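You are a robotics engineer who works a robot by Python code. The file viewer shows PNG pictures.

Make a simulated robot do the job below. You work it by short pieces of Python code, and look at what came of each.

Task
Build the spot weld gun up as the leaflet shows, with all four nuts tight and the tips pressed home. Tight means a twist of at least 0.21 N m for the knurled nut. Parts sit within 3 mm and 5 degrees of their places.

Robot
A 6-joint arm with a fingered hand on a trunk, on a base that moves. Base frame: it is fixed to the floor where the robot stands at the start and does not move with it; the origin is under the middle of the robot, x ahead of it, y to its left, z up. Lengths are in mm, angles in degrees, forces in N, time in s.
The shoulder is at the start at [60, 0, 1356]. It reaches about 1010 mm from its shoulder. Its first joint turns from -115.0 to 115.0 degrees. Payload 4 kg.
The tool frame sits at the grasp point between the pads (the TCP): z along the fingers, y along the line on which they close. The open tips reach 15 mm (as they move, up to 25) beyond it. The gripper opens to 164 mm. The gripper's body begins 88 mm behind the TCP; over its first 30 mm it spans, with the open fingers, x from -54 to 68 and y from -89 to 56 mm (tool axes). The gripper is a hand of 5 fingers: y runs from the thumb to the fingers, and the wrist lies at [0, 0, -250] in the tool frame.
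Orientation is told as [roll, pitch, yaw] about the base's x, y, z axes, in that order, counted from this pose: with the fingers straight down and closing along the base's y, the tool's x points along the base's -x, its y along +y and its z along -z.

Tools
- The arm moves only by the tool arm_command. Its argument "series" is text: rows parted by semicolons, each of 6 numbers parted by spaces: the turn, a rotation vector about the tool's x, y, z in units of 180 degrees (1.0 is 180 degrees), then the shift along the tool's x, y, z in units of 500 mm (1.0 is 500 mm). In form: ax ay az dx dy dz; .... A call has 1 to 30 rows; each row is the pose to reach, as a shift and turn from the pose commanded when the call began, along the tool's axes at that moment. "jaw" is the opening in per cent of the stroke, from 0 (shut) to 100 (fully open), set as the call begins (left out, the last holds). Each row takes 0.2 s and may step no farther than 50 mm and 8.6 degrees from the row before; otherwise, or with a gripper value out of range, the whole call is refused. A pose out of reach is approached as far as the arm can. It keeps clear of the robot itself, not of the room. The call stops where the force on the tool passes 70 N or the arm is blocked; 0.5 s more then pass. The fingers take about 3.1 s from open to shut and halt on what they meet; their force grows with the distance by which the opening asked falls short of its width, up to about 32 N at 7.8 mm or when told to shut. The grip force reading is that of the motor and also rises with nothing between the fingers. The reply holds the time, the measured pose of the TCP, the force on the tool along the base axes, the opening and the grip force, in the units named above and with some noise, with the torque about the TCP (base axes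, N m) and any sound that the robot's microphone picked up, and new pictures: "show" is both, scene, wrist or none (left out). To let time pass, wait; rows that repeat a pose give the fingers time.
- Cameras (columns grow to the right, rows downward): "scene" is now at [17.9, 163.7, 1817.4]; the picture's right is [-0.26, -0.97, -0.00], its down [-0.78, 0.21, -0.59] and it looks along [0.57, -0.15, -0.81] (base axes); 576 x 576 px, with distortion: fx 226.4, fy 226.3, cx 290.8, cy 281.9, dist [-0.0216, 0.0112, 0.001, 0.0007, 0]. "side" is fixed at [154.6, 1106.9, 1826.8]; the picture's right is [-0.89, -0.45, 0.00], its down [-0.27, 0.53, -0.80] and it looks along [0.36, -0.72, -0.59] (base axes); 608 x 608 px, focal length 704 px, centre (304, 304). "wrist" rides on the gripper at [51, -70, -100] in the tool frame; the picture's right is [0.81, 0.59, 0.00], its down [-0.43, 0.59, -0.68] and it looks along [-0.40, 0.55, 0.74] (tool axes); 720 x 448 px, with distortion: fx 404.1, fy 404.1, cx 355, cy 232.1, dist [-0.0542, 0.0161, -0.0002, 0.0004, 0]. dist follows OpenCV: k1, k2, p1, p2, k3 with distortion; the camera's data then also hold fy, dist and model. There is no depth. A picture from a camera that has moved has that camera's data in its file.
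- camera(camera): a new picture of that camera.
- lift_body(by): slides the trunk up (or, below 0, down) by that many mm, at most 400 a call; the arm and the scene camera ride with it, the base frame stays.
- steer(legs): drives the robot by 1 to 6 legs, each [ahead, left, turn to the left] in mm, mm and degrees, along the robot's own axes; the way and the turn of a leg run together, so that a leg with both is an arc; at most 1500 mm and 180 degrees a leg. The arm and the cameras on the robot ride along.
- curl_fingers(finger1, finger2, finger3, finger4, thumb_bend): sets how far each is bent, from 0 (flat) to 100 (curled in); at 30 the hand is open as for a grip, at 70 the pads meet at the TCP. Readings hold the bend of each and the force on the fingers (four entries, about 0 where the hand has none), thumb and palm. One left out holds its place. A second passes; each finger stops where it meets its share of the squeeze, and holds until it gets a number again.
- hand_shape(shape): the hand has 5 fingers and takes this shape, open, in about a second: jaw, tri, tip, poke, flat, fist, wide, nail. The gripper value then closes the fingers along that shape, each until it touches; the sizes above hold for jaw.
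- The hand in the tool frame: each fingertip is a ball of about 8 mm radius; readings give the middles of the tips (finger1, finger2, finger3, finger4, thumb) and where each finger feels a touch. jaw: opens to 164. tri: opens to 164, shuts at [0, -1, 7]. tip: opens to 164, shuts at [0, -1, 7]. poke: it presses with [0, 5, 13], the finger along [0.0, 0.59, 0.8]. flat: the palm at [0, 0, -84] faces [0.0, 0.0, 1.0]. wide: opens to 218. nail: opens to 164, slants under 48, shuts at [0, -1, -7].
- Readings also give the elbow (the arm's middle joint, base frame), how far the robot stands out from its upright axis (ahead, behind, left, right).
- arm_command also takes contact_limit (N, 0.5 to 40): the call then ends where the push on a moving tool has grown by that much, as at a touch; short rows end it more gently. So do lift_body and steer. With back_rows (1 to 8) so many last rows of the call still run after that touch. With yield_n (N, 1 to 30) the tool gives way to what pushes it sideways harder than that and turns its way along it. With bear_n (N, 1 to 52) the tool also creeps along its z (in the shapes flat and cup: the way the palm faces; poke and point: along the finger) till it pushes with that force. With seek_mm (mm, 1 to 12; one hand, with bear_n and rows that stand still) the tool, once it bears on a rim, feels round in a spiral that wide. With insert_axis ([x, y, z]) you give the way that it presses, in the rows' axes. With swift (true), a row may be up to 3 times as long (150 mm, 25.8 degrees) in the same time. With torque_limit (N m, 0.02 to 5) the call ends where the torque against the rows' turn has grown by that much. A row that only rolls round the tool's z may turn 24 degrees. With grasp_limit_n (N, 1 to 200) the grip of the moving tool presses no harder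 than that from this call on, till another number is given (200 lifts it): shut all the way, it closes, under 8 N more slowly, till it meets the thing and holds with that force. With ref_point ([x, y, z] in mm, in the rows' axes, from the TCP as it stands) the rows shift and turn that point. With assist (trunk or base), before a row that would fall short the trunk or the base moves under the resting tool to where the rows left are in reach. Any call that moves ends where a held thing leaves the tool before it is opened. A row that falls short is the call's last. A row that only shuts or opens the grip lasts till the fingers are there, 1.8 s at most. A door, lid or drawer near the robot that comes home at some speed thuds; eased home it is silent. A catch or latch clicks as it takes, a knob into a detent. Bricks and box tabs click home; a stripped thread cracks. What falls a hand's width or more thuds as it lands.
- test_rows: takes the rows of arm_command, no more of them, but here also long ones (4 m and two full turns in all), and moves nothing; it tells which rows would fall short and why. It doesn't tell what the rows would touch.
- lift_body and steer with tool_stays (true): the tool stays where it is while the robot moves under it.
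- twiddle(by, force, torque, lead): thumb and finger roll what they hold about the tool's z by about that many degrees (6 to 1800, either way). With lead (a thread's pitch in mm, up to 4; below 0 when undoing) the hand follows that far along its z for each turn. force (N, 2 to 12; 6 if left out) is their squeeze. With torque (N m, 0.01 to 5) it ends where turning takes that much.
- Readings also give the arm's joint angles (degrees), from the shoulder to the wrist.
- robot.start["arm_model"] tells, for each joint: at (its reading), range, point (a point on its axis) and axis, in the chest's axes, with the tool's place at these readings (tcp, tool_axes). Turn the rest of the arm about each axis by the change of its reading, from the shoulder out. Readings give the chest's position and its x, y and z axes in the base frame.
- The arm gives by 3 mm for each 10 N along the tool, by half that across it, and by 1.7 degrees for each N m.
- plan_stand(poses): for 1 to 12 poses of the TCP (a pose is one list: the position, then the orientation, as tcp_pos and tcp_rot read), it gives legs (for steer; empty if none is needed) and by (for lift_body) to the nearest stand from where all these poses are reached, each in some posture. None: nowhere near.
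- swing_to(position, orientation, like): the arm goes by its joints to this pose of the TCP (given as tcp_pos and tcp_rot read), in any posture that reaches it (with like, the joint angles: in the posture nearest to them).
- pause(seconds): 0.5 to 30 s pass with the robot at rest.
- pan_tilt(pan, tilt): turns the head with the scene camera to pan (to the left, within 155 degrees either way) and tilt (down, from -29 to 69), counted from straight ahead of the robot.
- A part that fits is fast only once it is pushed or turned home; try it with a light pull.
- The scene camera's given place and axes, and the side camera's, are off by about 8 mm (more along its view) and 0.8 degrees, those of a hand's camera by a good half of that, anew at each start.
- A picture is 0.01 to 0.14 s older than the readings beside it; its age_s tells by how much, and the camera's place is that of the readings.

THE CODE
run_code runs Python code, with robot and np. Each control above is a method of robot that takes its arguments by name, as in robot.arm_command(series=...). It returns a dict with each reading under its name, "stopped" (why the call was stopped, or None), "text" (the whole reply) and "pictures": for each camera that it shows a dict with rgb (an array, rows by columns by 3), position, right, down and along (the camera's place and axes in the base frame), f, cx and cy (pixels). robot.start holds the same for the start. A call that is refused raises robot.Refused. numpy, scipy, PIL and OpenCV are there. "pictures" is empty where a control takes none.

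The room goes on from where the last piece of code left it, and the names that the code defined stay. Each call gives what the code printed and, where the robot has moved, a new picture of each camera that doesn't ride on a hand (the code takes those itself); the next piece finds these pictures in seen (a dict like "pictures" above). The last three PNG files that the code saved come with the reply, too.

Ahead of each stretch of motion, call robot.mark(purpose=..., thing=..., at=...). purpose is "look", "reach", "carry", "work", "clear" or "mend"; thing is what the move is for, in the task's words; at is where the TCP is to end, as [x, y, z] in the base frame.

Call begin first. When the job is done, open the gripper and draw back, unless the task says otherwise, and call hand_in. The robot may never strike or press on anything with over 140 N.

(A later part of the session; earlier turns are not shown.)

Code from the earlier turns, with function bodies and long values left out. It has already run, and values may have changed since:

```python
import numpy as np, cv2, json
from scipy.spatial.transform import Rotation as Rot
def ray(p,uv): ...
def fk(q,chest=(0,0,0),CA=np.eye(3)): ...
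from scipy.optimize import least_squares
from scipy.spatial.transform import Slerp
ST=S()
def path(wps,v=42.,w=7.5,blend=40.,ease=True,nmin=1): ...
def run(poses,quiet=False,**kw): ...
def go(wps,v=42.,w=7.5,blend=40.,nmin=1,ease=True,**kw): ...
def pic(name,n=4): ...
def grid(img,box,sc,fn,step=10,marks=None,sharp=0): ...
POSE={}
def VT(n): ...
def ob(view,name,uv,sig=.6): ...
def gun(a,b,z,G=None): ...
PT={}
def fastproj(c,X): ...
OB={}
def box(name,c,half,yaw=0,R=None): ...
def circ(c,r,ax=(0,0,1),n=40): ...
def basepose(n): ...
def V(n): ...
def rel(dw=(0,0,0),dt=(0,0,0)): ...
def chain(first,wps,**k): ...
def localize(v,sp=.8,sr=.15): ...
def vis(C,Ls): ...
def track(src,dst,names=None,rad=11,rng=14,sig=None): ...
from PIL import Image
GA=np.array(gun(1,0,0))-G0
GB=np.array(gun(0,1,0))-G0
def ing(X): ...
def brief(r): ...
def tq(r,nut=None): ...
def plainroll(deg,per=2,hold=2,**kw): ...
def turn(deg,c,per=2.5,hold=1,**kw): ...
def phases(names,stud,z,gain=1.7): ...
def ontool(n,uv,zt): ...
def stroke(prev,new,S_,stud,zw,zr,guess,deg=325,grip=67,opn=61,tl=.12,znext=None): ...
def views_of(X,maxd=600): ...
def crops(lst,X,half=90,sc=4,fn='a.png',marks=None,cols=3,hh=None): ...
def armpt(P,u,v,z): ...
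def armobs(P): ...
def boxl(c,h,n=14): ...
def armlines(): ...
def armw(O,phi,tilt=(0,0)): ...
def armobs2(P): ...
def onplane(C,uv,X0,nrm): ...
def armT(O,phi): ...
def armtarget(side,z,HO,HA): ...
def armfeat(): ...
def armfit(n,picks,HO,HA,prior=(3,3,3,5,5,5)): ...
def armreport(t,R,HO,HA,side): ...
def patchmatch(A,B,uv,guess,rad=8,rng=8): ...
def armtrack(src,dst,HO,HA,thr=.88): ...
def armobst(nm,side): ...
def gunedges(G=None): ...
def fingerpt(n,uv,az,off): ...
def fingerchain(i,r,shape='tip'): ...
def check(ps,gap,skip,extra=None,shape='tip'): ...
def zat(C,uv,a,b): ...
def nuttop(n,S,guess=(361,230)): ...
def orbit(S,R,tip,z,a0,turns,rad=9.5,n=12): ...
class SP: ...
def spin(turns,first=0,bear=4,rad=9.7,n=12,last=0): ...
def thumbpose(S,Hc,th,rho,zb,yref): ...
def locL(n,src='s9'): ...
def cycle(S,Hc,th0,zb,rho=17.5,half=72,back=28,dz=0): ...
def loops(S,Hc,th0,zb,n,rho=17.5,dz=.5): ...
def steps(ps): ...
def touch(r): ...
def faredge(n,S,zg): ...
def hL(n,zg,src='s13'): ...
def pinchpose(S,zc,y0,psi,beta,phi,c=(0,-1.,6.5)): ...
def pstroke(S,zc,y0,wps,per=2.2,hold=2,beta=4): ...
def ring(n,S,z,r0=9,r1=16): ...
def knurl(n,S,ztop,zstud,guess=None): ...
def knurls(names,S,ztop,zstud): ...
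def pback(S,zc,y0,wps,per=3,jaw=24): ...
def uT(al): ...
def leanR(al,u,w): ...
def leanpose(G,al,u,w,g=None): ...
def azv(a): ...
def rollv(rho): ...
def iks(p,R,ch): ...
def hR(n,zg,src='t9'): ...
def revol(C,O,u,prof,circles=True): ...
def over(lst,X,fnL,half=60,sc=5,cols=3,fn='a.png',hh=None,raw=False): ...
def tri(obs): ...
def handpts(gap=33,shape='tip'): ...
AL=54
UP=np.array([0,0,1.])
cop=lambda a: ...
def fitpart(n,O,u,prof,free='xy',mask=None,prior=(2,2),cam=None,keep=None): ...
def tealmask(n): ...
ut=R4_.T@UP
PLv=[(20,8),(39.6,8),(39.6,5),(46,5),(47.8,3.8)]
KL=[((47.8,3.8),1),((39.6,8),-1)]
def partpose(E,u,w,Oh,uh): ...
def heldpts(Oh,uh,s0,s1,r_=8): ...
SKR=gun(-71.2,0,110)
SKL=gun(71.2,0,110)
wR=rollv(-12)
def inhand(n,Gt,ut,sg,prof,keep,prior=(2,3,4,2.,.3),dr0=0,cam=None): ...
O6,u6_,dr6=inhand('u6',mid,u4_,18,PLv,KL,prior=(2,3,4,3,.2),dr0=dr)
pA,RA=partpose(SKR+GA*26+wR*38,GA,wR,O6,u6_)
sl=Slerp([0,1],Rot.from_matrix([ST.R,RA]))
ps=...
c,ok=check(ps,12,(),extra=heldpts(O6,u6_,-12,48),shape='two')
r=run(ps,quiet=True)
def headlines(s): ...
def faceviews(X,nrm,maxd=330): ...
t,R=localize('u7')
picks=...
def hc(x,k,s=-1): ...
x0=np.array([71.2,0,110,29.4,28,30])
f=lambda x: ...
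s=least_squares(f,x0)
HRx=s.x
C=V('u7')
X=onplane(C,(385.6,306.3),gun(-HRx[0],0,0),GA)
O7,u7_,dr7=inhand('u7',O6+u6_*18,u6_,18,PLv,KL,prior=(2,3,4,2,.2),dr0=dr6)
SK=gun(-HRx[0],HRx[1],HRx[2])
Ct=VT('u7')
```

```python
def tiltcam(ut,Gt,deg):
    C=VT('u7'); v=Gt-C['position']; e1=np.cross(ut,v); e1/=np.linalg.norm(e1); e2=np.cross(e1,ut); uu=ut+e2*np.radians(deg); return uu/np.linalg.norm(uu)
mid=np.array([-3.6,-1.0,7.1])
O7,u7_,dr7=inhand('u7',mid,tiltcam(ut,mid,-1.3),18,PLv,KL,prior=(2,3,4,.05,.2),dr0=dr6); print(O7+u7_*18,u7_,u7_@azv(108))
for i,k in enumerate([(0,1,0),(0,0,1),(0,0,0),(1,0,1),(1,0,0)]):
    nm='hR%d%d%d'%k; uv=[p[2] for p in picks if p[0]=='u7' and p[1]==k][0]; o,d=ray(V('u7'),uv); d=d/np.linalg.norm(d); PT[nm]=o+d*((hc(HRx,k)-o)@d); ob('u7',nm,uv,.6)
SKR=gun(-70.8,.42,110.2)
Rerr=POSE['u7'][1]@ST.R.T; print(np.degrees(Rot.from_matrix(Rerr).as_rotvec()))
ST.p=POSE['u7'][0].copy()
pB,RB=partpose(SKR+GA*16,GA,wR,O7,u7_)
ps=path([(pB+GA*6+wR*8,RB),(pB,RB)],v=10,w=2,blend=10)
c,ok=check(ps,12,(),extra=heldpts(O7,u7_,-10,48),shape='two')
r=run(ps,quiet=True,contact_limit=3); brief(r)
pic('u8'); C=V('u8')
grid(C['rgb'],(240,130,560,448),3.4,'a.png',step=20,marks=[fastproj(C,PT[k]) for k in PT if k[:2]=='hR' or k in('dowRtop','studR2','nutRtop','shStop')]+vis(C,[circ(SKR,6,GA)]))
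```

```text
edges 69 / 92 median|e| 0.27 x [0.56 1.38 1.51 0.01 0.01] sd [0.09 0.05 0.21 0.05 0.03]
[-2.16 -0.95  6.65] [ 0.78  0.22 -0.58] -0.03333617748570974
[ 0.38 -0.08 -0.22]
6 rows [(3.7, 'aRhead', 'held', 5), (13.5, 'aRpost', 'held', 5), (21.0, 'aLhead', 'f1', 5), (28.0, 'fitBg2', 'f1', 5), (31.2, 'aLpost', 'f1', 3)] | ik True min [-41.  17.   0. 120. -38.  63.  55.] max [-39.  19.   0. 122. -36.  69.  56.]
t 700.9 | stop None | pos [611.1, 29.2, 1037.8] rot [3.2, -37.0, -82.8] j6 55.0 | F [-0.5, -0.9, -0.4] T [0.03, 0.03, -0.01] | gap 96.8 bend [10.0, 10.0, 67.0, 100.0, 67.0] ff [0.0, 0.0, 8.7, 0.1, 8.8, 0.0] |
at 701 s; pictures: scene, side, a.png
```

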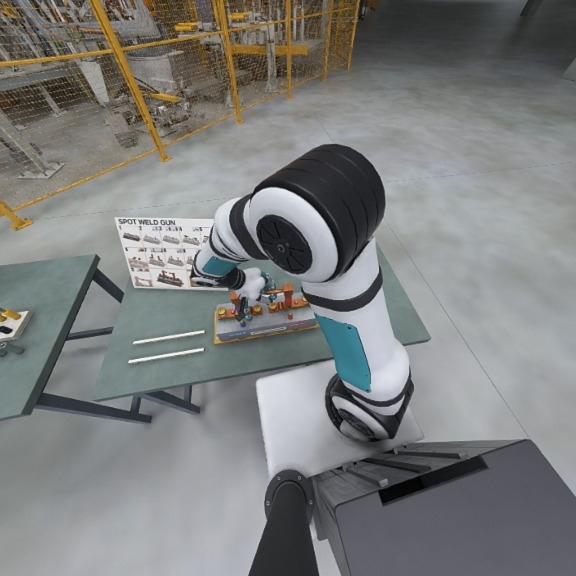

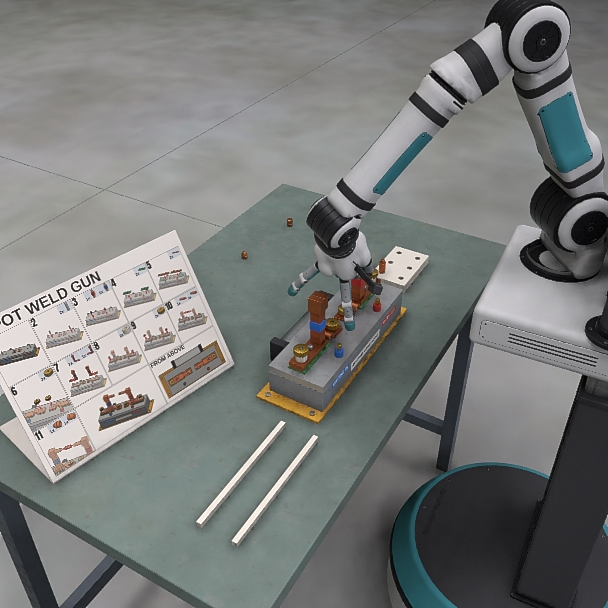

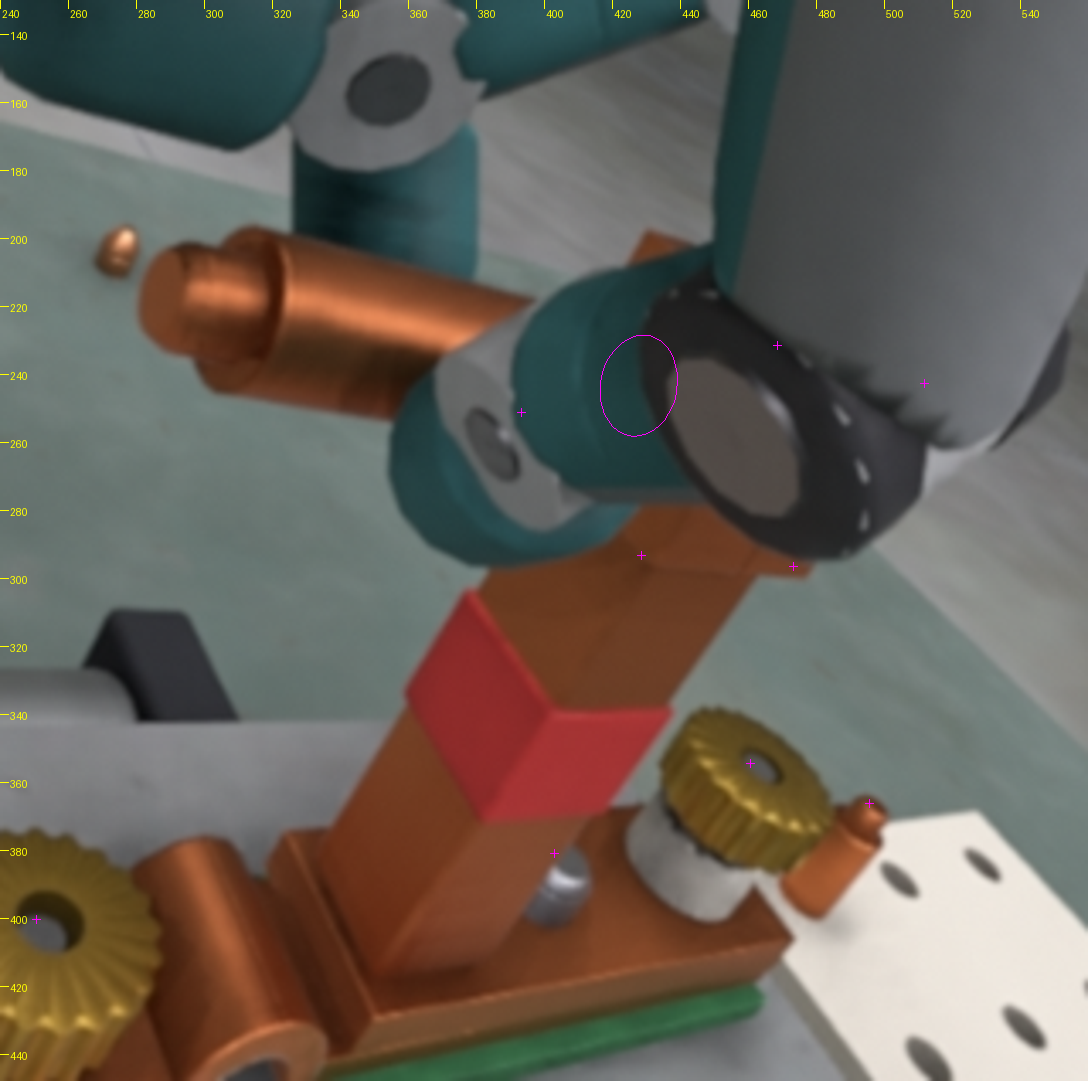

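```python
def onvert(n,uv,a,b):
    o,d=ray(V(n),uv); X=gun(a,b,0); k=((X-o)[:2]@d[:2])/(d[:2]@d[:2]); return o+d*k
for nm,uv,a,b in[('bandR1',(342,352),-74.4,11.3),('bandR2',(363,386.5),-74.4,-10.7),('bandR3',(395.3,382.3),-96.4,-10.7),('bandR4',(345,414.3),-74.4,-10.7)]:
    PT[nm]=onvert('u7',uv,a,b); ob('u7',nm,uv,.5); print(nm,ing(PT[nm])-ing(gun(0,0,0)))
PT['hR011']=hc(HRx,(0,1,1))
track('u7','u8',names=['studR2','dowRtop','bandR1','bandR2','bandR3','bandR4','hR100'],rad=7,rng=8)
ob('u8','hR011',(430.3,197.3),.8); ob('u8','nutRtop',(254.5,401.5),.8)
t,R=localize('u8'); print(t-ST.p)
def report(t,R,Oh,uh,SK,u,ss=(-10,0,18)):
    for s in ss: d=t+R@(Oh+uh*s)-SK; print('  s',s,'along %.2f  b %.2f  z %.2f'%(d@u,d@GB,d[2]))
report(t,R,O7,u7_,SKR,GA)
```

```text
bandR1 [-74.27  11.45  70.74]
bandR2 [-74.2  -10.39  70.39]
bandR3 [-96.39 -10.67  70.49]
bandR4 [-74.2  -10.4   51.14]
lost hR100 0.86
u8 corr [1.42 1.06 0.34 0.06 0.   0.1 ] res {'studR2': [-0.1, 0.1], 'dowRtop': [-0.6, -0.0], 'bandR1': [0.4, -0.5], 'bandR2': [-0.1, -0.5], 'bandR3': [-0.0, 0.0], 'bandR4': [0.0, -0.1], 'hR011': [-0.1, 0.6], 'nutRtop': [-0.4, 2.1]}
  pose [ 612.44   30.08 1037.66] [  3.21 -37.03 -82.72]
[-0.02  1.86  0.46]
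  s -10 along 7.87  b -0.22  z 0.32
  s 0 along 17.87  b -0.19  z 0.36
  s 18 along 35.87  b -0.15  z 0.44
at 701 s; pictures: none, as the robot has not moved
```

```python
robot.mark(purpose='work',thing='long shank',at=(t-GA*19).tolist())
cor=GB*.2-UP*.3
ps=chain(path([(rel(dw=cor-GA*4),RB)],v=2,ease=False),[(rel(dw=cor-GA*20),RB)],v=1.2,ease=False)
r=run(ps,contact_limit=3.5,quiet=True); brief(r); print(r['text'][-300:]); print(r['fingertips'][2],r['fingertips'][4],touch(r))
pic('u9'); track('u8','u9',rad=8,rng=8); t,R=localize('u9')
O9,u9_,_=inhand('u9',mid,u7_,18,PLv,KL,prior=(2,3,4,.05,.2),dr0=dr6); report(t,R,O9,u9_,SKR,GA)
C=V('u9'); grid(C['rgb'],(240,130,560,400),3.4,'a.png',step=20)
```

```text
t 705.2 | stop stopped in row 17: the force on the tool changed by as much as was asked; the commanded pose now lies on the row's line, as far along as the tool got | pos [611.8, 10.3, 1037.8] rot [3.3, -37.0, -82.8] j6 54.6 | F [1.0, -0.2, 1.2] T [0.0, -0.01, -0.01] | gap 96.4 bend [10.0, 10.0, 66.0, 100.0, 67.0] ff [0.0, 0.1, 9.4, 0.0, 8.7, 0.0] | snap
: [178.2, -100.8, 1204.9]
chest axes: [[1.0, 0.009, -0.0009], [-0.009, 1.0, -0.0017], [0.0009, 0.0017, 1.0]]
head pan, tilt: [-14.9, 53.9]
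heard: snap
stopped in row 17: the force on the tool changed by as much as was asked; the commanded pose now lies on the row's line, as far along as the tool got
[-7.6, 12.9, 8.4] [0.1, -13.4, 5.8] [-, -, [-5.1, 8.2, 7.4], -, [-1.0, -7.7, 6.8]]
lost bandR3 0.82
u9 corr [ 0.56  1.43 -0.25 -0.12  0.07 -0.  ] res {'studR2': [0.4, -0.0], 'dowRtop': [0.5, -0.0], 'bandR1': [-0.2, -0.3], 'bandR2': [-0.2, -0.4], 'bandR4': [-0.8, -0.1], 'hR011': [0.1, 0.5], 'nutRtop': [0.6, 1.9]}
  pose [ 611.26   12.45 1037.45] [  3.2  -37.16 -82.74]
edges 69 / 92 median|e| 0.26 x [0.1  2.01 0.3  0.   0.05] sd [0.08 0.05 0.19 0.05 0.03]
  s -10 along -9.19  b -0.14  z 0.74
  s 0 along 0.81  b -0.13  z 0.71
  s 18 along 18.81  b -0.12  z 0.66
at 705 s; pictures: scene, side, a.png
```

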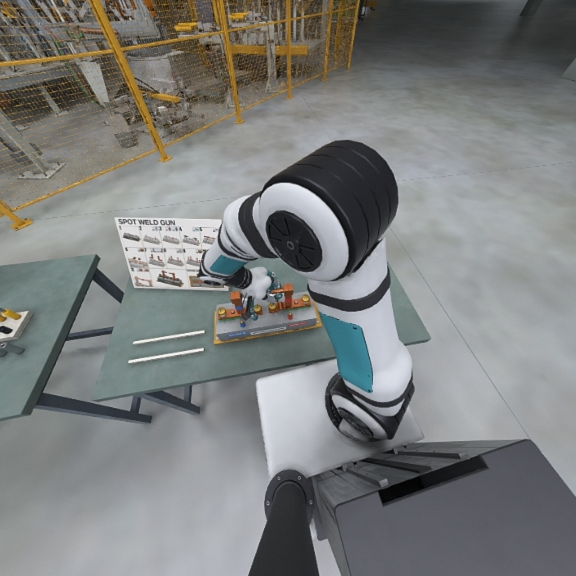

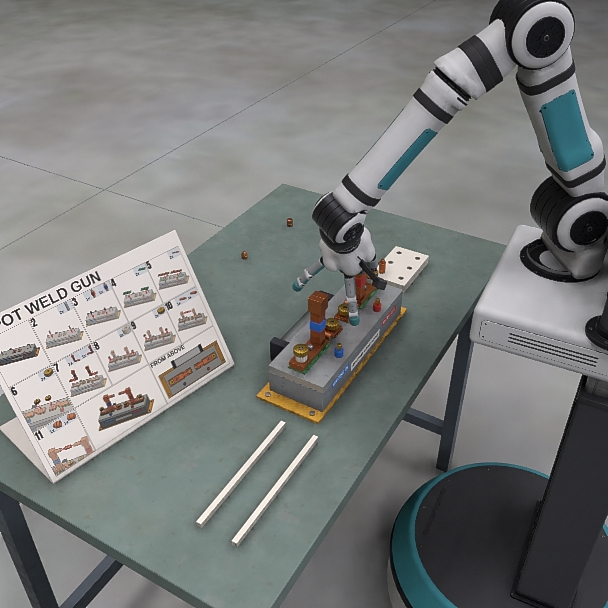

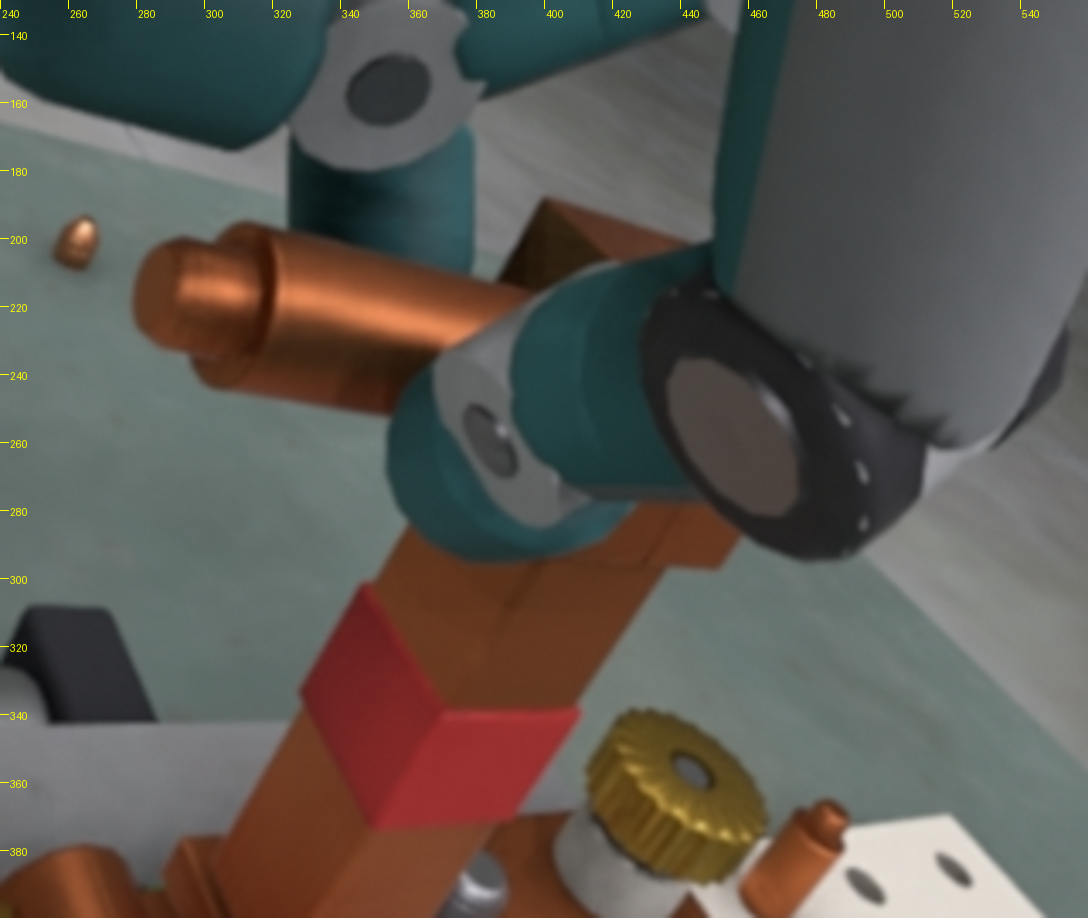

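```python
p_=ST.p.copy()
r=run([(p_-GA*2,RB),(p_-GA*3.5,RB),(p_-GA*3.5,RB),(p_-GA*3.5,RB)],quiet=True); brief(r); print('push',np.array(r['mean force'])@GA)
pic('u10')
r=run([(p_,RB),(p_+GA*2.8,RB),(p_+GA*2.8,RB),(p_+GA*2.8,RB)],quiet=True); brief(r); print('pull',np.array(r['mean force'])@GA)
pic('u11')
for n in('u10','u11'):
    track('u9',n,rad=8,rng=8); t,R=localize(n); O_,u_,_=inhand(n,mid,u7_,18,PLv,KL,prior=(2,3,4,.05,.2),dr0=dr6); report(t,R,O_,u_,SKR,GA,ss=(0,40))
```

```text
t 706.0 | stop None | pos [611.2, 9.2, 1038.4] rot [3.7, -37.5, -82.9] j6 55.0 | F [-0.65, 5.27, -0.85] T [0.06, 0.02, 0.0] | gap 96.4 bend [10.0, 10.0, 67.0, 100.0, 67.0] ff [0.1, 0.0, 8.8, 0.0, 10.0, 0.1] | 
push 5.223744627494015
t 706.9 | stop None | pos [611.7, 11.5, 1037.2] rot [3.5, -37.8, -83.0] j6 55.2 | F [-1.84, -3.42, 2.32] T [-0.03, 0.04, 0.02] | gap 96.3 bend [10.0, 10.0, 66.0, 100.0, 67.0] ff [0.0, 0.0, 8.3, 0.0, 9.4, 0.0] | 
pull -3.5204192004701156
u10 corr [-0.06  1.34 -0.07 -0.12  0.05 -0.03] res {'studR2': [0.4, -0.0], 'dowRtop': [0.6, -0.0], 'bandR1': [-0.0, -0.5], 'bandR2': [-0.3, 0.0], 'bandR4': [-0.9, -0.2], 'hR011': [0.2, 0.3], 'nutRtop': [0.4, 1.7]}
  pose [ 611.11   11.19 1037.75] [  3.59 -37.63 -82.9 ]
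edges 26 / 92 median|e| 0.29 x [ 0.43  1.75 -0.05 -0.   -0.01] sd [0.11 0.29 0.33 0.05 0.04]
  s 0 along -0.75  b -0.34  z 0.79
  s 40 along 39.25  b -0.26  z 0.60
u11 corr [-0.41  1.04  0.13 -0.1   0.04  0.01] res {'studR2': [0.3, -0.1], 'dowRtop': [0.2, -0.1], 'bandR1': [-0.1, -0.4], 'bandR2': [-0.0, 0.1], 'bandR4': [-0.8, -0.1], 'hR011': [0.4, 0.2], 'nutRtop': [0.2, 1.6]}
  pose [ 611.93   12.79 1037.16] [  3.43 -37.89 -82.97]
edges 73 / 92 median|e| 0.27 x [ 0.24  1.35 -0.12  0.01  0.05] sd [0.08 0.05 0.2  0.05 0.03]
  s 0 along 0.49  b 0.38  z 0.48
  s 40 along 40.49  b 0.60  z 0.14
at 707 s; pictures: scene, side
```

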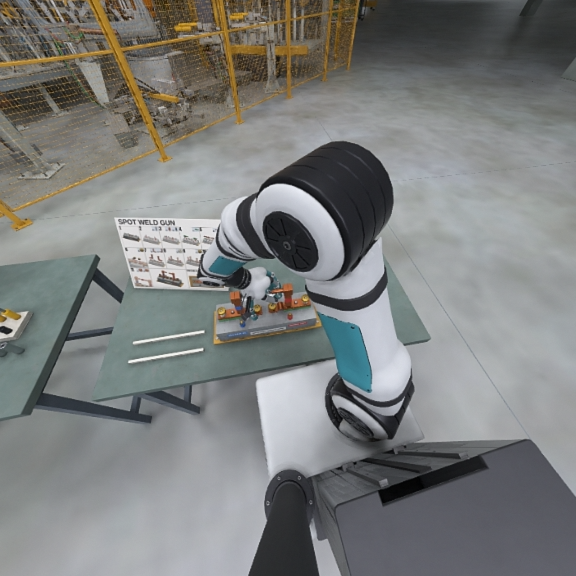

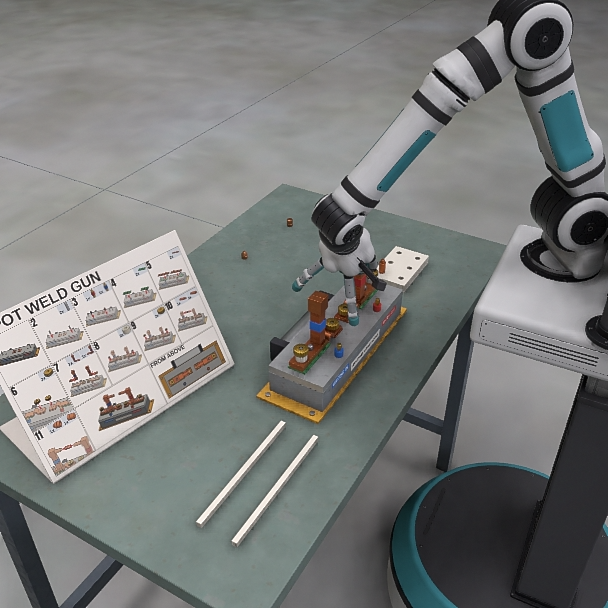

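```python
robot.mark(purpose='clear',thing='long shank',at=(ST.p+wR*60).tolist())
r=robot.curl_fingers(finger3=60,thumb_bend=60); ST.r=r; brief(r); print(r['fingertips'][2],r['fingertips'][4])
pic('u12')
r=go([(rel(dw=wR*45+GA*4),RB)],v=14,quiet=True); brief(r)
pic('u13')
for n in('u12','u13'): track('u9' if n=='u12' else 'u7',n,rad=8,rng=10); localize(n)
PLf=[(0.6,8),(39.6,8),(39.6,5),(46,5),(47.8,3.8)]
over(['u12','u13'],SKR+GA*15,lambda C:revol(C,SKR-GA*.6,GA,PLf),half=100,hh=70,sc=3.5,cols=2)
over(['u12','u13'],SKR+GA*15,None,half=100,hh=70,sc=3.5,cols=2,fn='b.png',raw=True)
```

```text
t 708.0 | stop None | pos [612.1, 12.8, 1036.2] rot [3.6, -37.6, -83.1] j6 55.3 | F [-0.71, -1.01, 0.77] T [0.02, 0.02, 0.01] | gap 94.2 bend [10.0, 10.0, 60.0, 100.0, 59.0] ff [0.0, 0.1, 0.0, 0.0, 0.1, 0.0] | 
[-16.4, 22.8, 6.6] [0.5, -29.7, 7.0]
t 709.4 | stop None | pos [602.6, 18.2, 1080.8] rot [3.6, -37.6, -83.1] j6 52.0 | F [0.2, -0.7, 0.3] T [0.0, 0.03, -0.01] | gap 94.2 bend [10.0, 10.0, 60.0, 100.0, 59.0] ff [0.1, 0.0, 0.0, 0.0, 0.0, 0.1] | 
u12 corr [ 0.31  1.04 -0.12 -0.18  0.03  0.02] res {'studR2': [0.4, -0.2], 'dowRtop': [0.5, -0.1], 'bandR1': [-0.2, -0.1], 'bandR2': [-0.4, 0.1], 'bandR4': [-0.6, -0.3], 'hR011': [0.5, 0.2], 'nutRtop': [0.6, 1.6]}
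  pose [ 612.92   14.81 1036.38] [  3.57 -37.82 -82.99]
lost hR010 0.33
lost hR001 0.58
lost hR000 0.87
lost hR101 0.61
lost bandR2 0.78
lost bandR3 0.72
u13 corr [ 0.77  0.79 -0.12 -0.06 -0.07 -0.08] res {'studR2': [0.1, -0.0], 'dowRtop': [0.7, -1.1], 'shStop': [1.5, 0.5], 'hR100': [-0.2, 0.3], 'bandR1': [0.1, 0.1], 'bandR4': [-0.7, -0.1]}
  pose [ 603.09   18.38 1080.71] [  3.7  -37.7  -83.19]
at 709 s; pictures: scene, side, a.png, b.png
```

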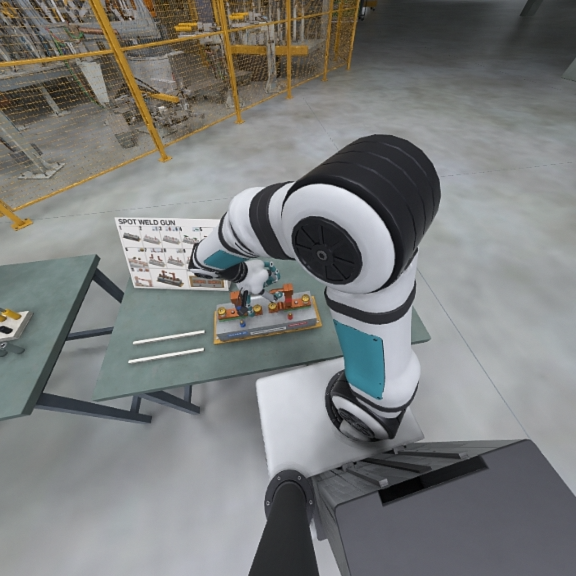

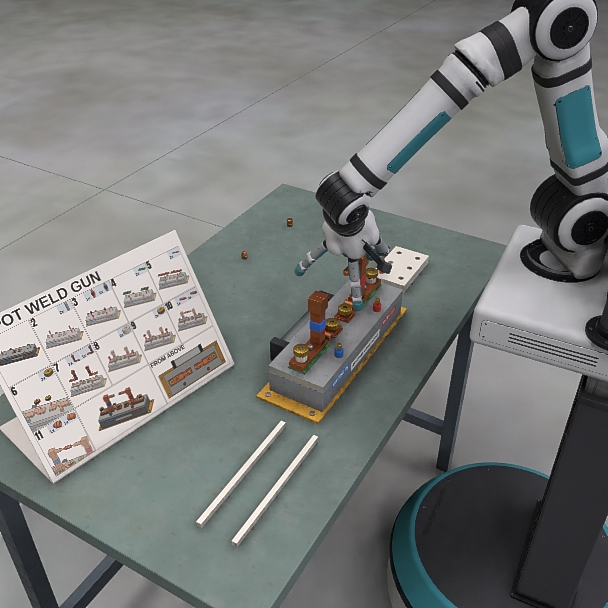

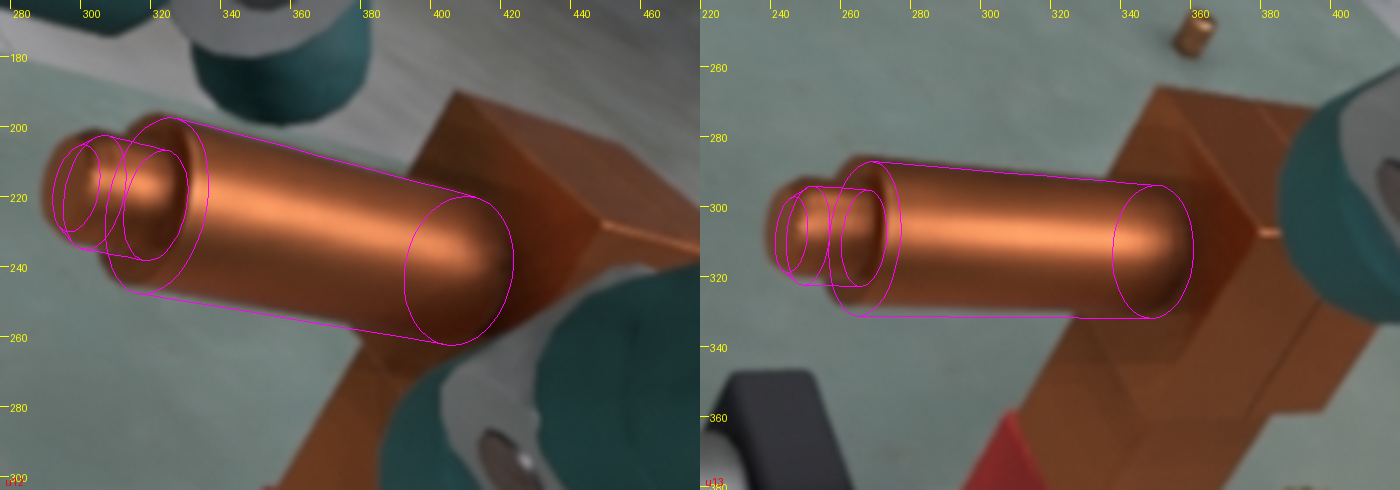

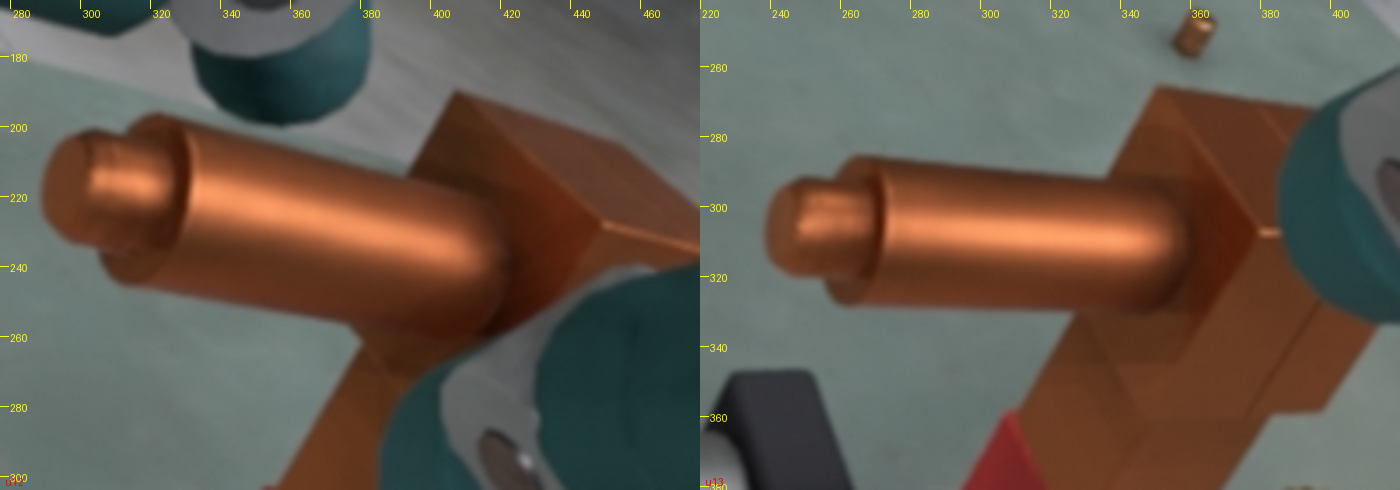

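```python
def hcyl(name,c0,c1,r_):
    c0=np.array(c0);c1=np.array(c1); box(name,(c0+c1)/2,[r_*.9,np.linalg.norm(c1-c0)/2,r_*.9],-3.31)
hcyl('shankR',SKR,SKR+GA*48.3,8)
ST.p=POSE['u13'][0].copy()
GS=np.array([632.0,-232.5,871.5+15.]); pS,RS=leanpose(GS,AL,UP,azv(235),g=np.array([-4.2,-1.3,7.2]))
sl=Slerp([0,1],Rot.from_matrix([ST.R,RS]))
ps=path([(rel(dw=(6,-10,38)),ST.R),([622,-110,1115],sl(.4).as_matrix()),(pS+[0,-8,110],sl(.92).as_matrix()),(pS+[0,0,28],RS)],v=34,w=6.5,blend=50)
c,ok=check(ps,42,(),shape='two'); assert c>8 and ok
robot.mark(purpose='reach',thing='short shank',at=pS.tolist())
r=run(ps,quiet=True); brief(r)
pic('v1'); t,R=basepose('v1'); print(t-ST.p)
PSv=[(8,8),(27.6,8),(27.6,5),(34,5),(35.8,3.8)]; KS=[((35.8,3.8),1),((27.6,8),-1)]
Os,us,_=inhand('v1',np.r_[GS[:2],871.5+20],UP,20,PSv,KS,prior=(2,2,.1,.05,.1),dr0=-.15,cam=V('v1')); print(Os)
over(['v1'],GS,lambda C:revol(C,Os,UP,[(1,8)]+PSv),half=100,hh=70,sc=5)
```

```text
17 rows [(13.6, 'shS', 'f3', 16), (13.9, 'shS2', 'f3', 16), (30.1, 'holder', 'f3', 16), (32.6, 'aRhead', 'th', 0), (38.1, 'shankR', 'th', 0)] | ik True min [-38. -10.   0. 122. -36.  36. -90.] max [ 47.  41.   0. 138.  67.  69.  50.]
t 713.8 | stop None | pos [629.6, -237.0, 922.9] rot [22.9, 49.9, -96.0] j6 -89.6 | F [-0.4, 0.3, 0.4] T [0.04, -0.01, 0.02] | gap 94.2 bend [10.0, 10.0, 60.0, 100.0, 59.0] ff [0.1, 0.0, 0.0, 0.1, 0.1, 0.0] | 
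[-0.14 -1.76  0.82]
edges 54 / 92 median|e| 0.12 x [ 1.32  0.75 -0.04  0.    0.01] sd [0.05 0.09 0.1  0.05 0.05]
[ 631.9  -231.17  872.25]
at 714 s; pictures: scene, side, a.png
```

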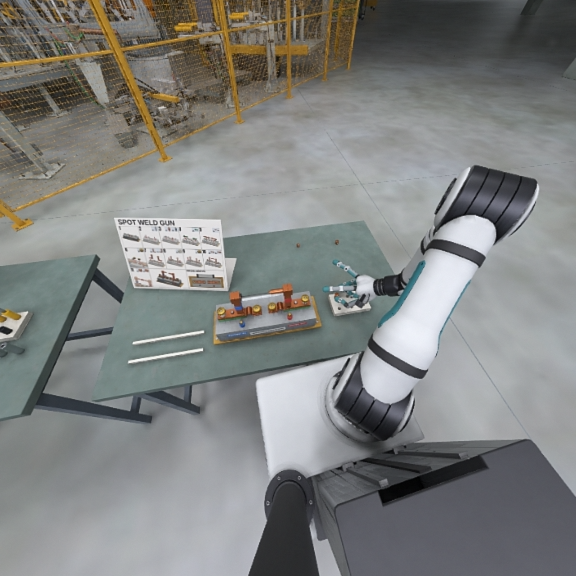

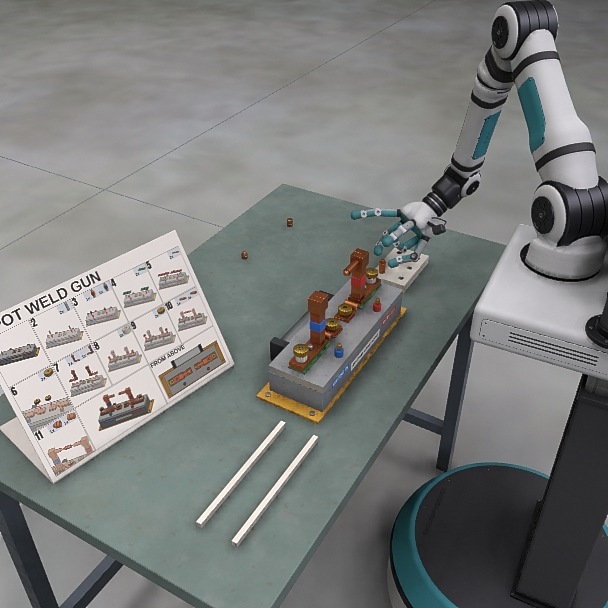

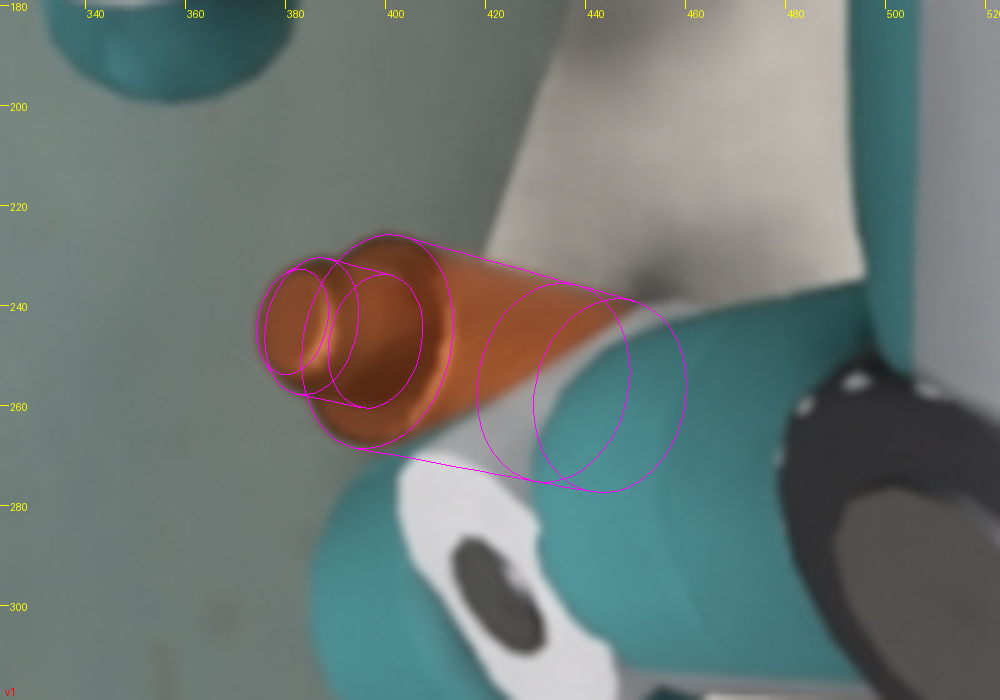

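```python
G2=np.array([-3.5,-1.35,7.8])
ST.p=t.copy(); pS,_=leanpose(Os+[0,0,14.3],AL,UP,azv(235),g=G2)
r=go([(pS+[0,0,14],RS),(pS,RS)],v=7,blend=8,contact_limit=4,quiet=True); brief(r)
pic('v2'); t,R=basepose('v2')
Os2,us,_=inhand('v2',Os+[0,0,20],UP,20,[(3,8)]+PSv[1:],KS,prior=(2,2,.1,.05,.1),dr0=-.15,cam=V('v2')); g=R.T@(Os2+[0,0,14.3]-t); dd=R@(g-G2); print(Os2,g,dd)
over(['v2'],GS,lambda C:revol(C,Os2,UP,[(1,8)]+PSv),half=100,hh=70,sc=5)
```

```text
t 715.5 | stop None | pos [629.3, -235.3, 892.9] rot [23.0, 50.0, -96.0] j6 -93.0 | F [0.8, 0.4, 0.3] T [-0.01, -0.04, 0.0] | gap 94.2 bend [10.0, 10.0, 60.0, 100.0, 59.0] ff [0.0, 0.1, 0.0, 0.0, 0.1, 0.0] | 
edges 68 / 92 median|e| 0.14 x [-0.7  -1.71  0.03 -0.   -0.04] sd [0.03 0.06 0.09 0.05 0.04]
[ 631.95 -231.88  870.54] [-3.83 -1.12  8.14] [ 0.34 -0.08 -0.39]
at 715 s; pictures: scene, side, a.png
```

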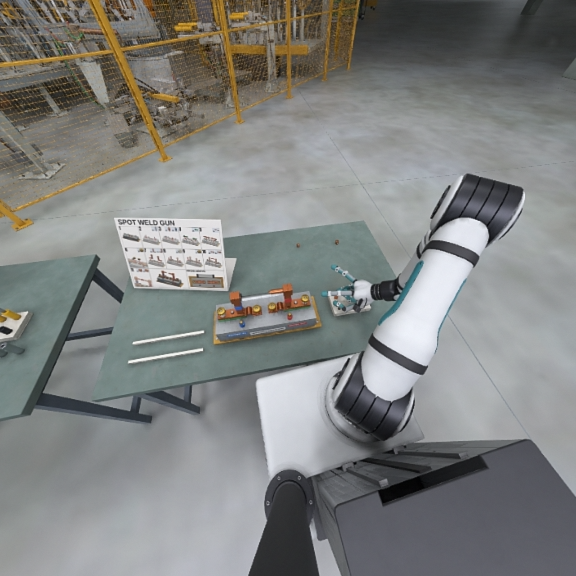

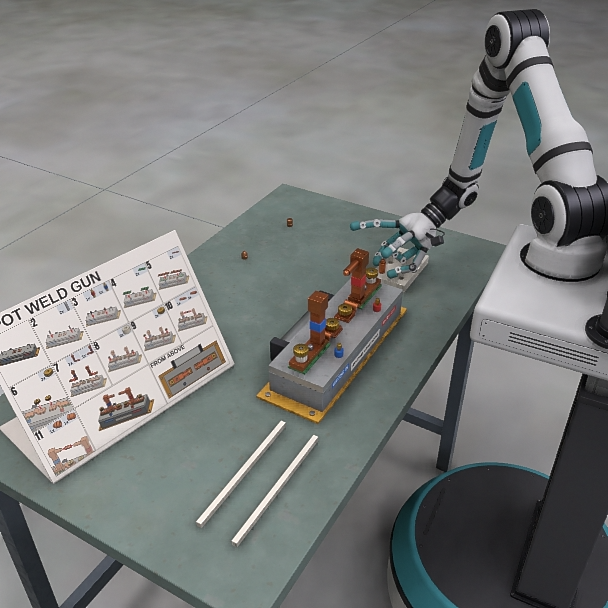

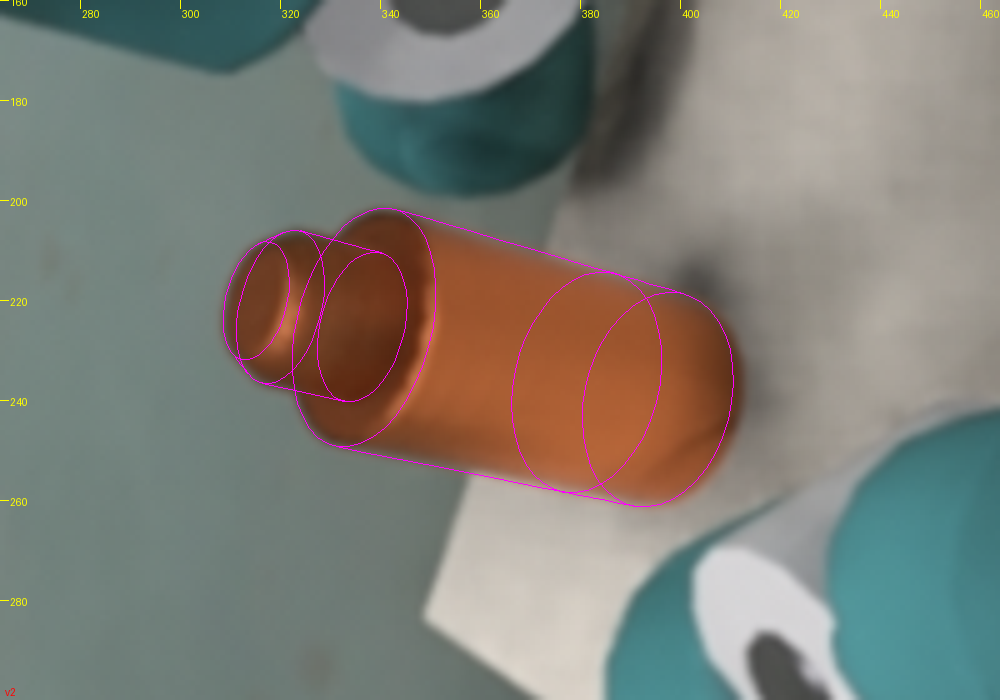

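```python
ut=R.T@UP
r=robot.curl_fingers(finger3=68,thumb_bend=68); ST.r=r; brief(r); print(r['fingertips'][2],r['fingertips'][4],touch(r))
pic('v3'); assert min(r['finger forces'][2],r['finger forces'][4])>4
robot.mark(purpose='carry',thing='short shank',at=gun(56,0,117).tolist())
ps=chain(path([(rel(dw=(0,0,15)),RS)],v=4,ease=False),[(rel(dw=(0,0,40)),RS)],v=10,ease=False)
r=run(ps,contact_limit=6,quiet=True); brief(r); print(r['fingertips'][2],r['fingertips'][4],touch(r))
pic('v4')
PSh=[(14,8)]+PSv[1:]
for n in('v2','v3','v4'):
    Oh,uh,_=inhand(n,G2,ut,14.3,PSh,KS,prior=(2,3,4,.05,.1),dr0=-.15); print(n,Oh+uh*14.3,uh,np.degrees(np.arccos(uh@ut)))
ims=[grid(V(n)['rgb'],(290,170,430,290),3.3,None,step=20,marks=vis(VT(n),revol(VT(n),Oh,uh,PSh))) for n in('v2','v3','v4')]
W=Image.new('RGB',(ims[0].width*3,ims[0].height))
for i,im in enumerate(ims): W.paste(im,(im.width*i,0))
W.save('a.png')
```

```text
t 716.7 | stop None | pos [629.3, -235.3, 893.0] rot [23.1, 49.9, -96.1] j6 -93.0 | F [0.0, 0.09, 0.14] T [0.0, -0.02, -0.01] | gap 96.5 bend [10.0, 10.0, 66.0, 100.0, 67.0] ff [0.0, 0.1, 6.8, 0.0, 6.8, 0.1] | 
[-6.5, 11.7, 7.7] [1.0, -14.7, 7.3] [-, -, [-5.2, 5.6, 8.3], -, [-0.8, -8.7, 6.8]]
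t 718.9 | stop None | pos [630.3, -235.0, 932.4] rot [23.1, 50.2, -96.0] j6 -88.5 | F [0.0, -0.4, -1.1] T [-0.01, 0.01, 0.01] | gap 96.6 bend [10.0, 10.0, 66.0, 100.0, 67.0] ff [0.0, 0.1, 8.7, 0.1, 8.7, 0.0] | 
[-6.5, 11.7, 7.7] [0.2, -13.1, 6.3] [-, -, [-6.0, 6.8, 9.2], -, [-0.8, -8.4, 7.2]]
edges 67 / 92 median|e| 0.11 x [-0.16 -0.22  0.26  0.   -0.04] sd [0.06 0.05 0.25 0.05 0.03]
v2 [-3.77 -1.33  7.83] [ 0.77  0.25 -0.59] 0.26055079303126366
edges 66 / 92 median|e| 0.28 x [ 0.84  0.3   1.24 -0.    0.07] sd [0.08 0.06 0.28 0.05 0.04]
v3 [-2.73 -1.66  8.16] [ 0.78  0.24 -0.58] 1.241552215304181
edges 65 / 92 median|e| 0.1 x [-0.05  1.35 -0.22 -0.    0.05] sd [0.1  0.05 0.31 0.05 0.03]
v4 [-2.5  -0.98  6.96] [ 0.76  0.25 -0.59] 0.220213314264872
at 719 s; pictures: scene, side, a.png
```

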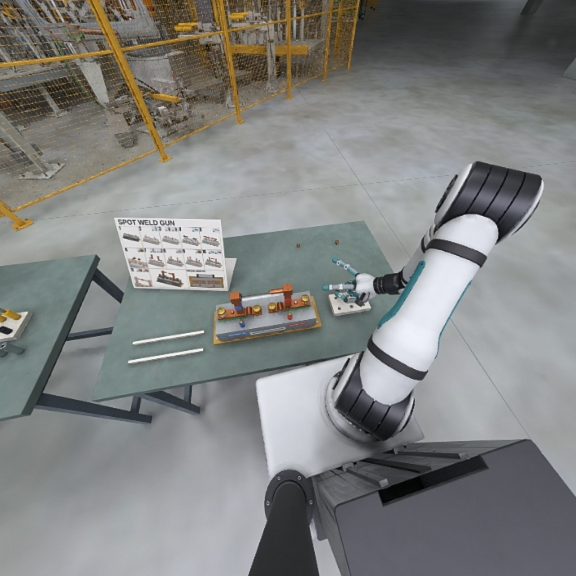

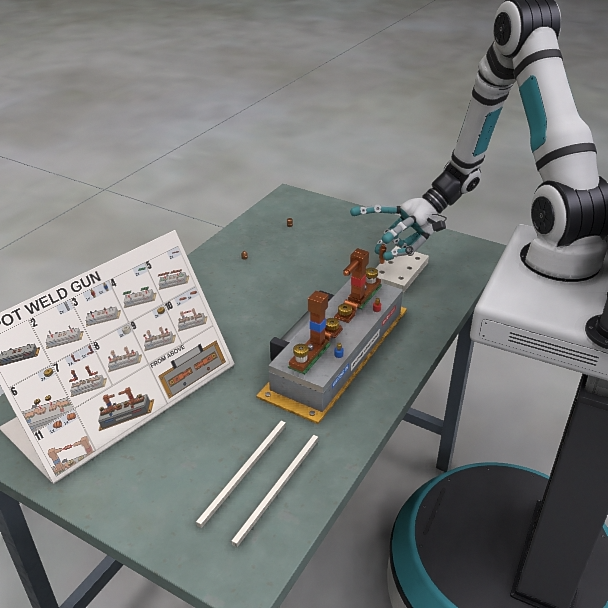

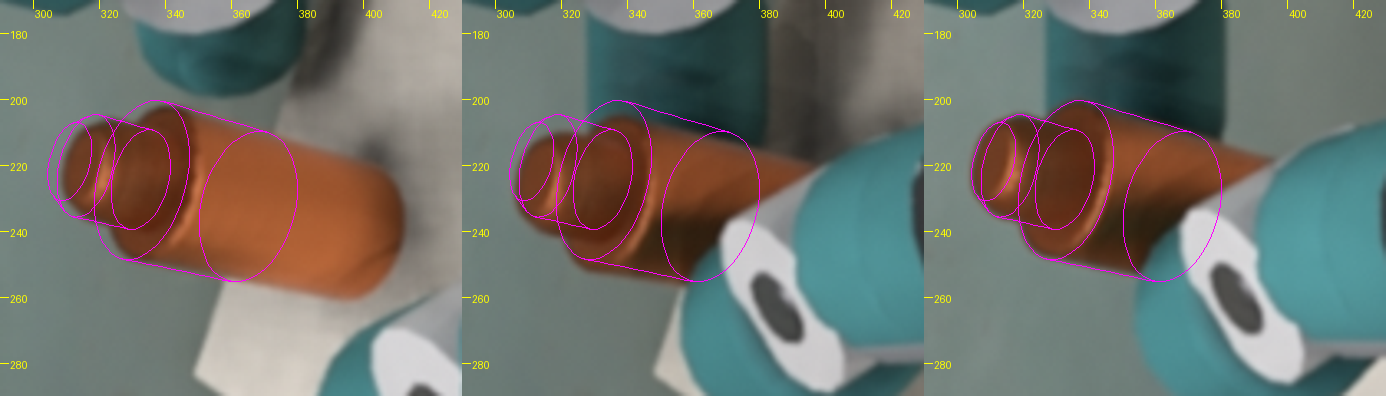

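```python
wL=rollv(8); SKL=gun(70.8,0,110.2)
pA,RA=partpose(SKL-GA*26+wL*40,-GA,wL,Oh,uh)
def jointway(pts,p1,R1,q1=None,frac=None,n=10):
    "positions along the polyline pts, orientations from blending the joints"
    ch=np.array(ST.r['chest position']); q0=np.array(ST.r['joint angles']); q1=iks(p1,R1,ch)[1] if q1 is None else q1
    P=np.array([ST.p]+[np.array(p,float) for p in pts]+[p1]); s=np.r_[0,np.cumsum(np.linalg.norm(np.diff(P,axis=0),axis=1))]; s/=s[-1]
    fr=np.array([0]+list(frac)+[1]) if frac is not None else s
    E0=Rot.from_matrix(fk(q0,ch)[1].T@ST.R).as_rotvec(); E1=Rot.from_matrix(fk(q1,ch)[1].T@R1).as_rotvec(); out=[]
    for i in range(len(P)-1):
        for k in range(1,5):
            f=fr[i]+(fr[i+1]-fr[i])*k/4; out.append((P[i]+(P[i+1]-P[i])*k/4,fk(q0+(q1-q0)*f,ch)[1]@Rot.from_rotvec(E0+(E1-E0)*f).as_matrix()))
    out[-1]=(p1,R1); return out,q1
for k in('shS','shS2'): OB.pop(k,None)
wp,q1=jointway([[650,-232,1060],[680,-120,1170],pA+[10,-10,75]],pA,RA,frac=[.12,.55,.97]); print(q1.round())
ps=path(wp,v=34,w=7.5,blend=50); print(steps(ps))
print(check(ps,12,(),extra=heldpts(Oh,uh,-12,36),shape='two'))
```

```text
[ -5.  11.   0. 126.  47.  56. 141.]
7.3556911992567136
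26 rows [(24.5, 'aLhead', 'held', 25), (31.8, 'holder', 'held', 0), (34.3, 'aRhead', 'f2', 25), (41.1, 'shankR', 'held', 25), (47.9, 'aRpost', 'f1', 25)] | ik True min [ -5.   4.   0. 115.  43.  56. -83.] max [ 46.  36.   0. 126.  66.  75. 143.]
(24.5, True)
at 719 s; pictures: none, as the robot has not moved
```

```python
r=run(ps,quiet=True); brief(r); print(r['fingertips'][2],r['fingertips'][4],touch(r),r['joint angles'])
pic('v5'); C=V('v5')
grid(C['rgb'],(260,180,540,448),4,'a.png',step=10,marks=[fastproj(C,PT[k]) for k in ['dowLtop','studL2','nutLtop','fitBluetop']]+vis(C,[circ(SKL,6,GA)])+[fastproj(C,hc(np.array([70.8,0,110.2,29.1,27.6,29.75]),k,1)) for k in[(0,0,0),(0,1,0),(0,0,1),(0,1,1),(1,1,0),(1,1,1)]])
Image.fromarray(C['rgb']).save('b.png')
```

```text
t 725.0 | stop None | pos [622.1, 85.3, 1076.4] rot [-4.2, -36.8, 103.9] j6 140.5 | F [0.2, -0.1, -0.9] T [-0.03, -0.01, 0.01] | gap 96.6 bend [10.0, 10.0, 66.0, 100.0, 67.0] ff [0.2, 0.0, 8.9, 0.0, 8.9, 0.1] | 
[-7.7, 13.4, 8.0] [-0.3, -11.7, 6.1] [-, -, [-6.3, 8.3, 7.8], -, [-0.5, -7.0, 6.4]] [-4.7, 10.1, 0.0, 126.9, 47.3, 55.2, 140.5]
at 725 s; pictures: scene, side, a.png, b.png
```

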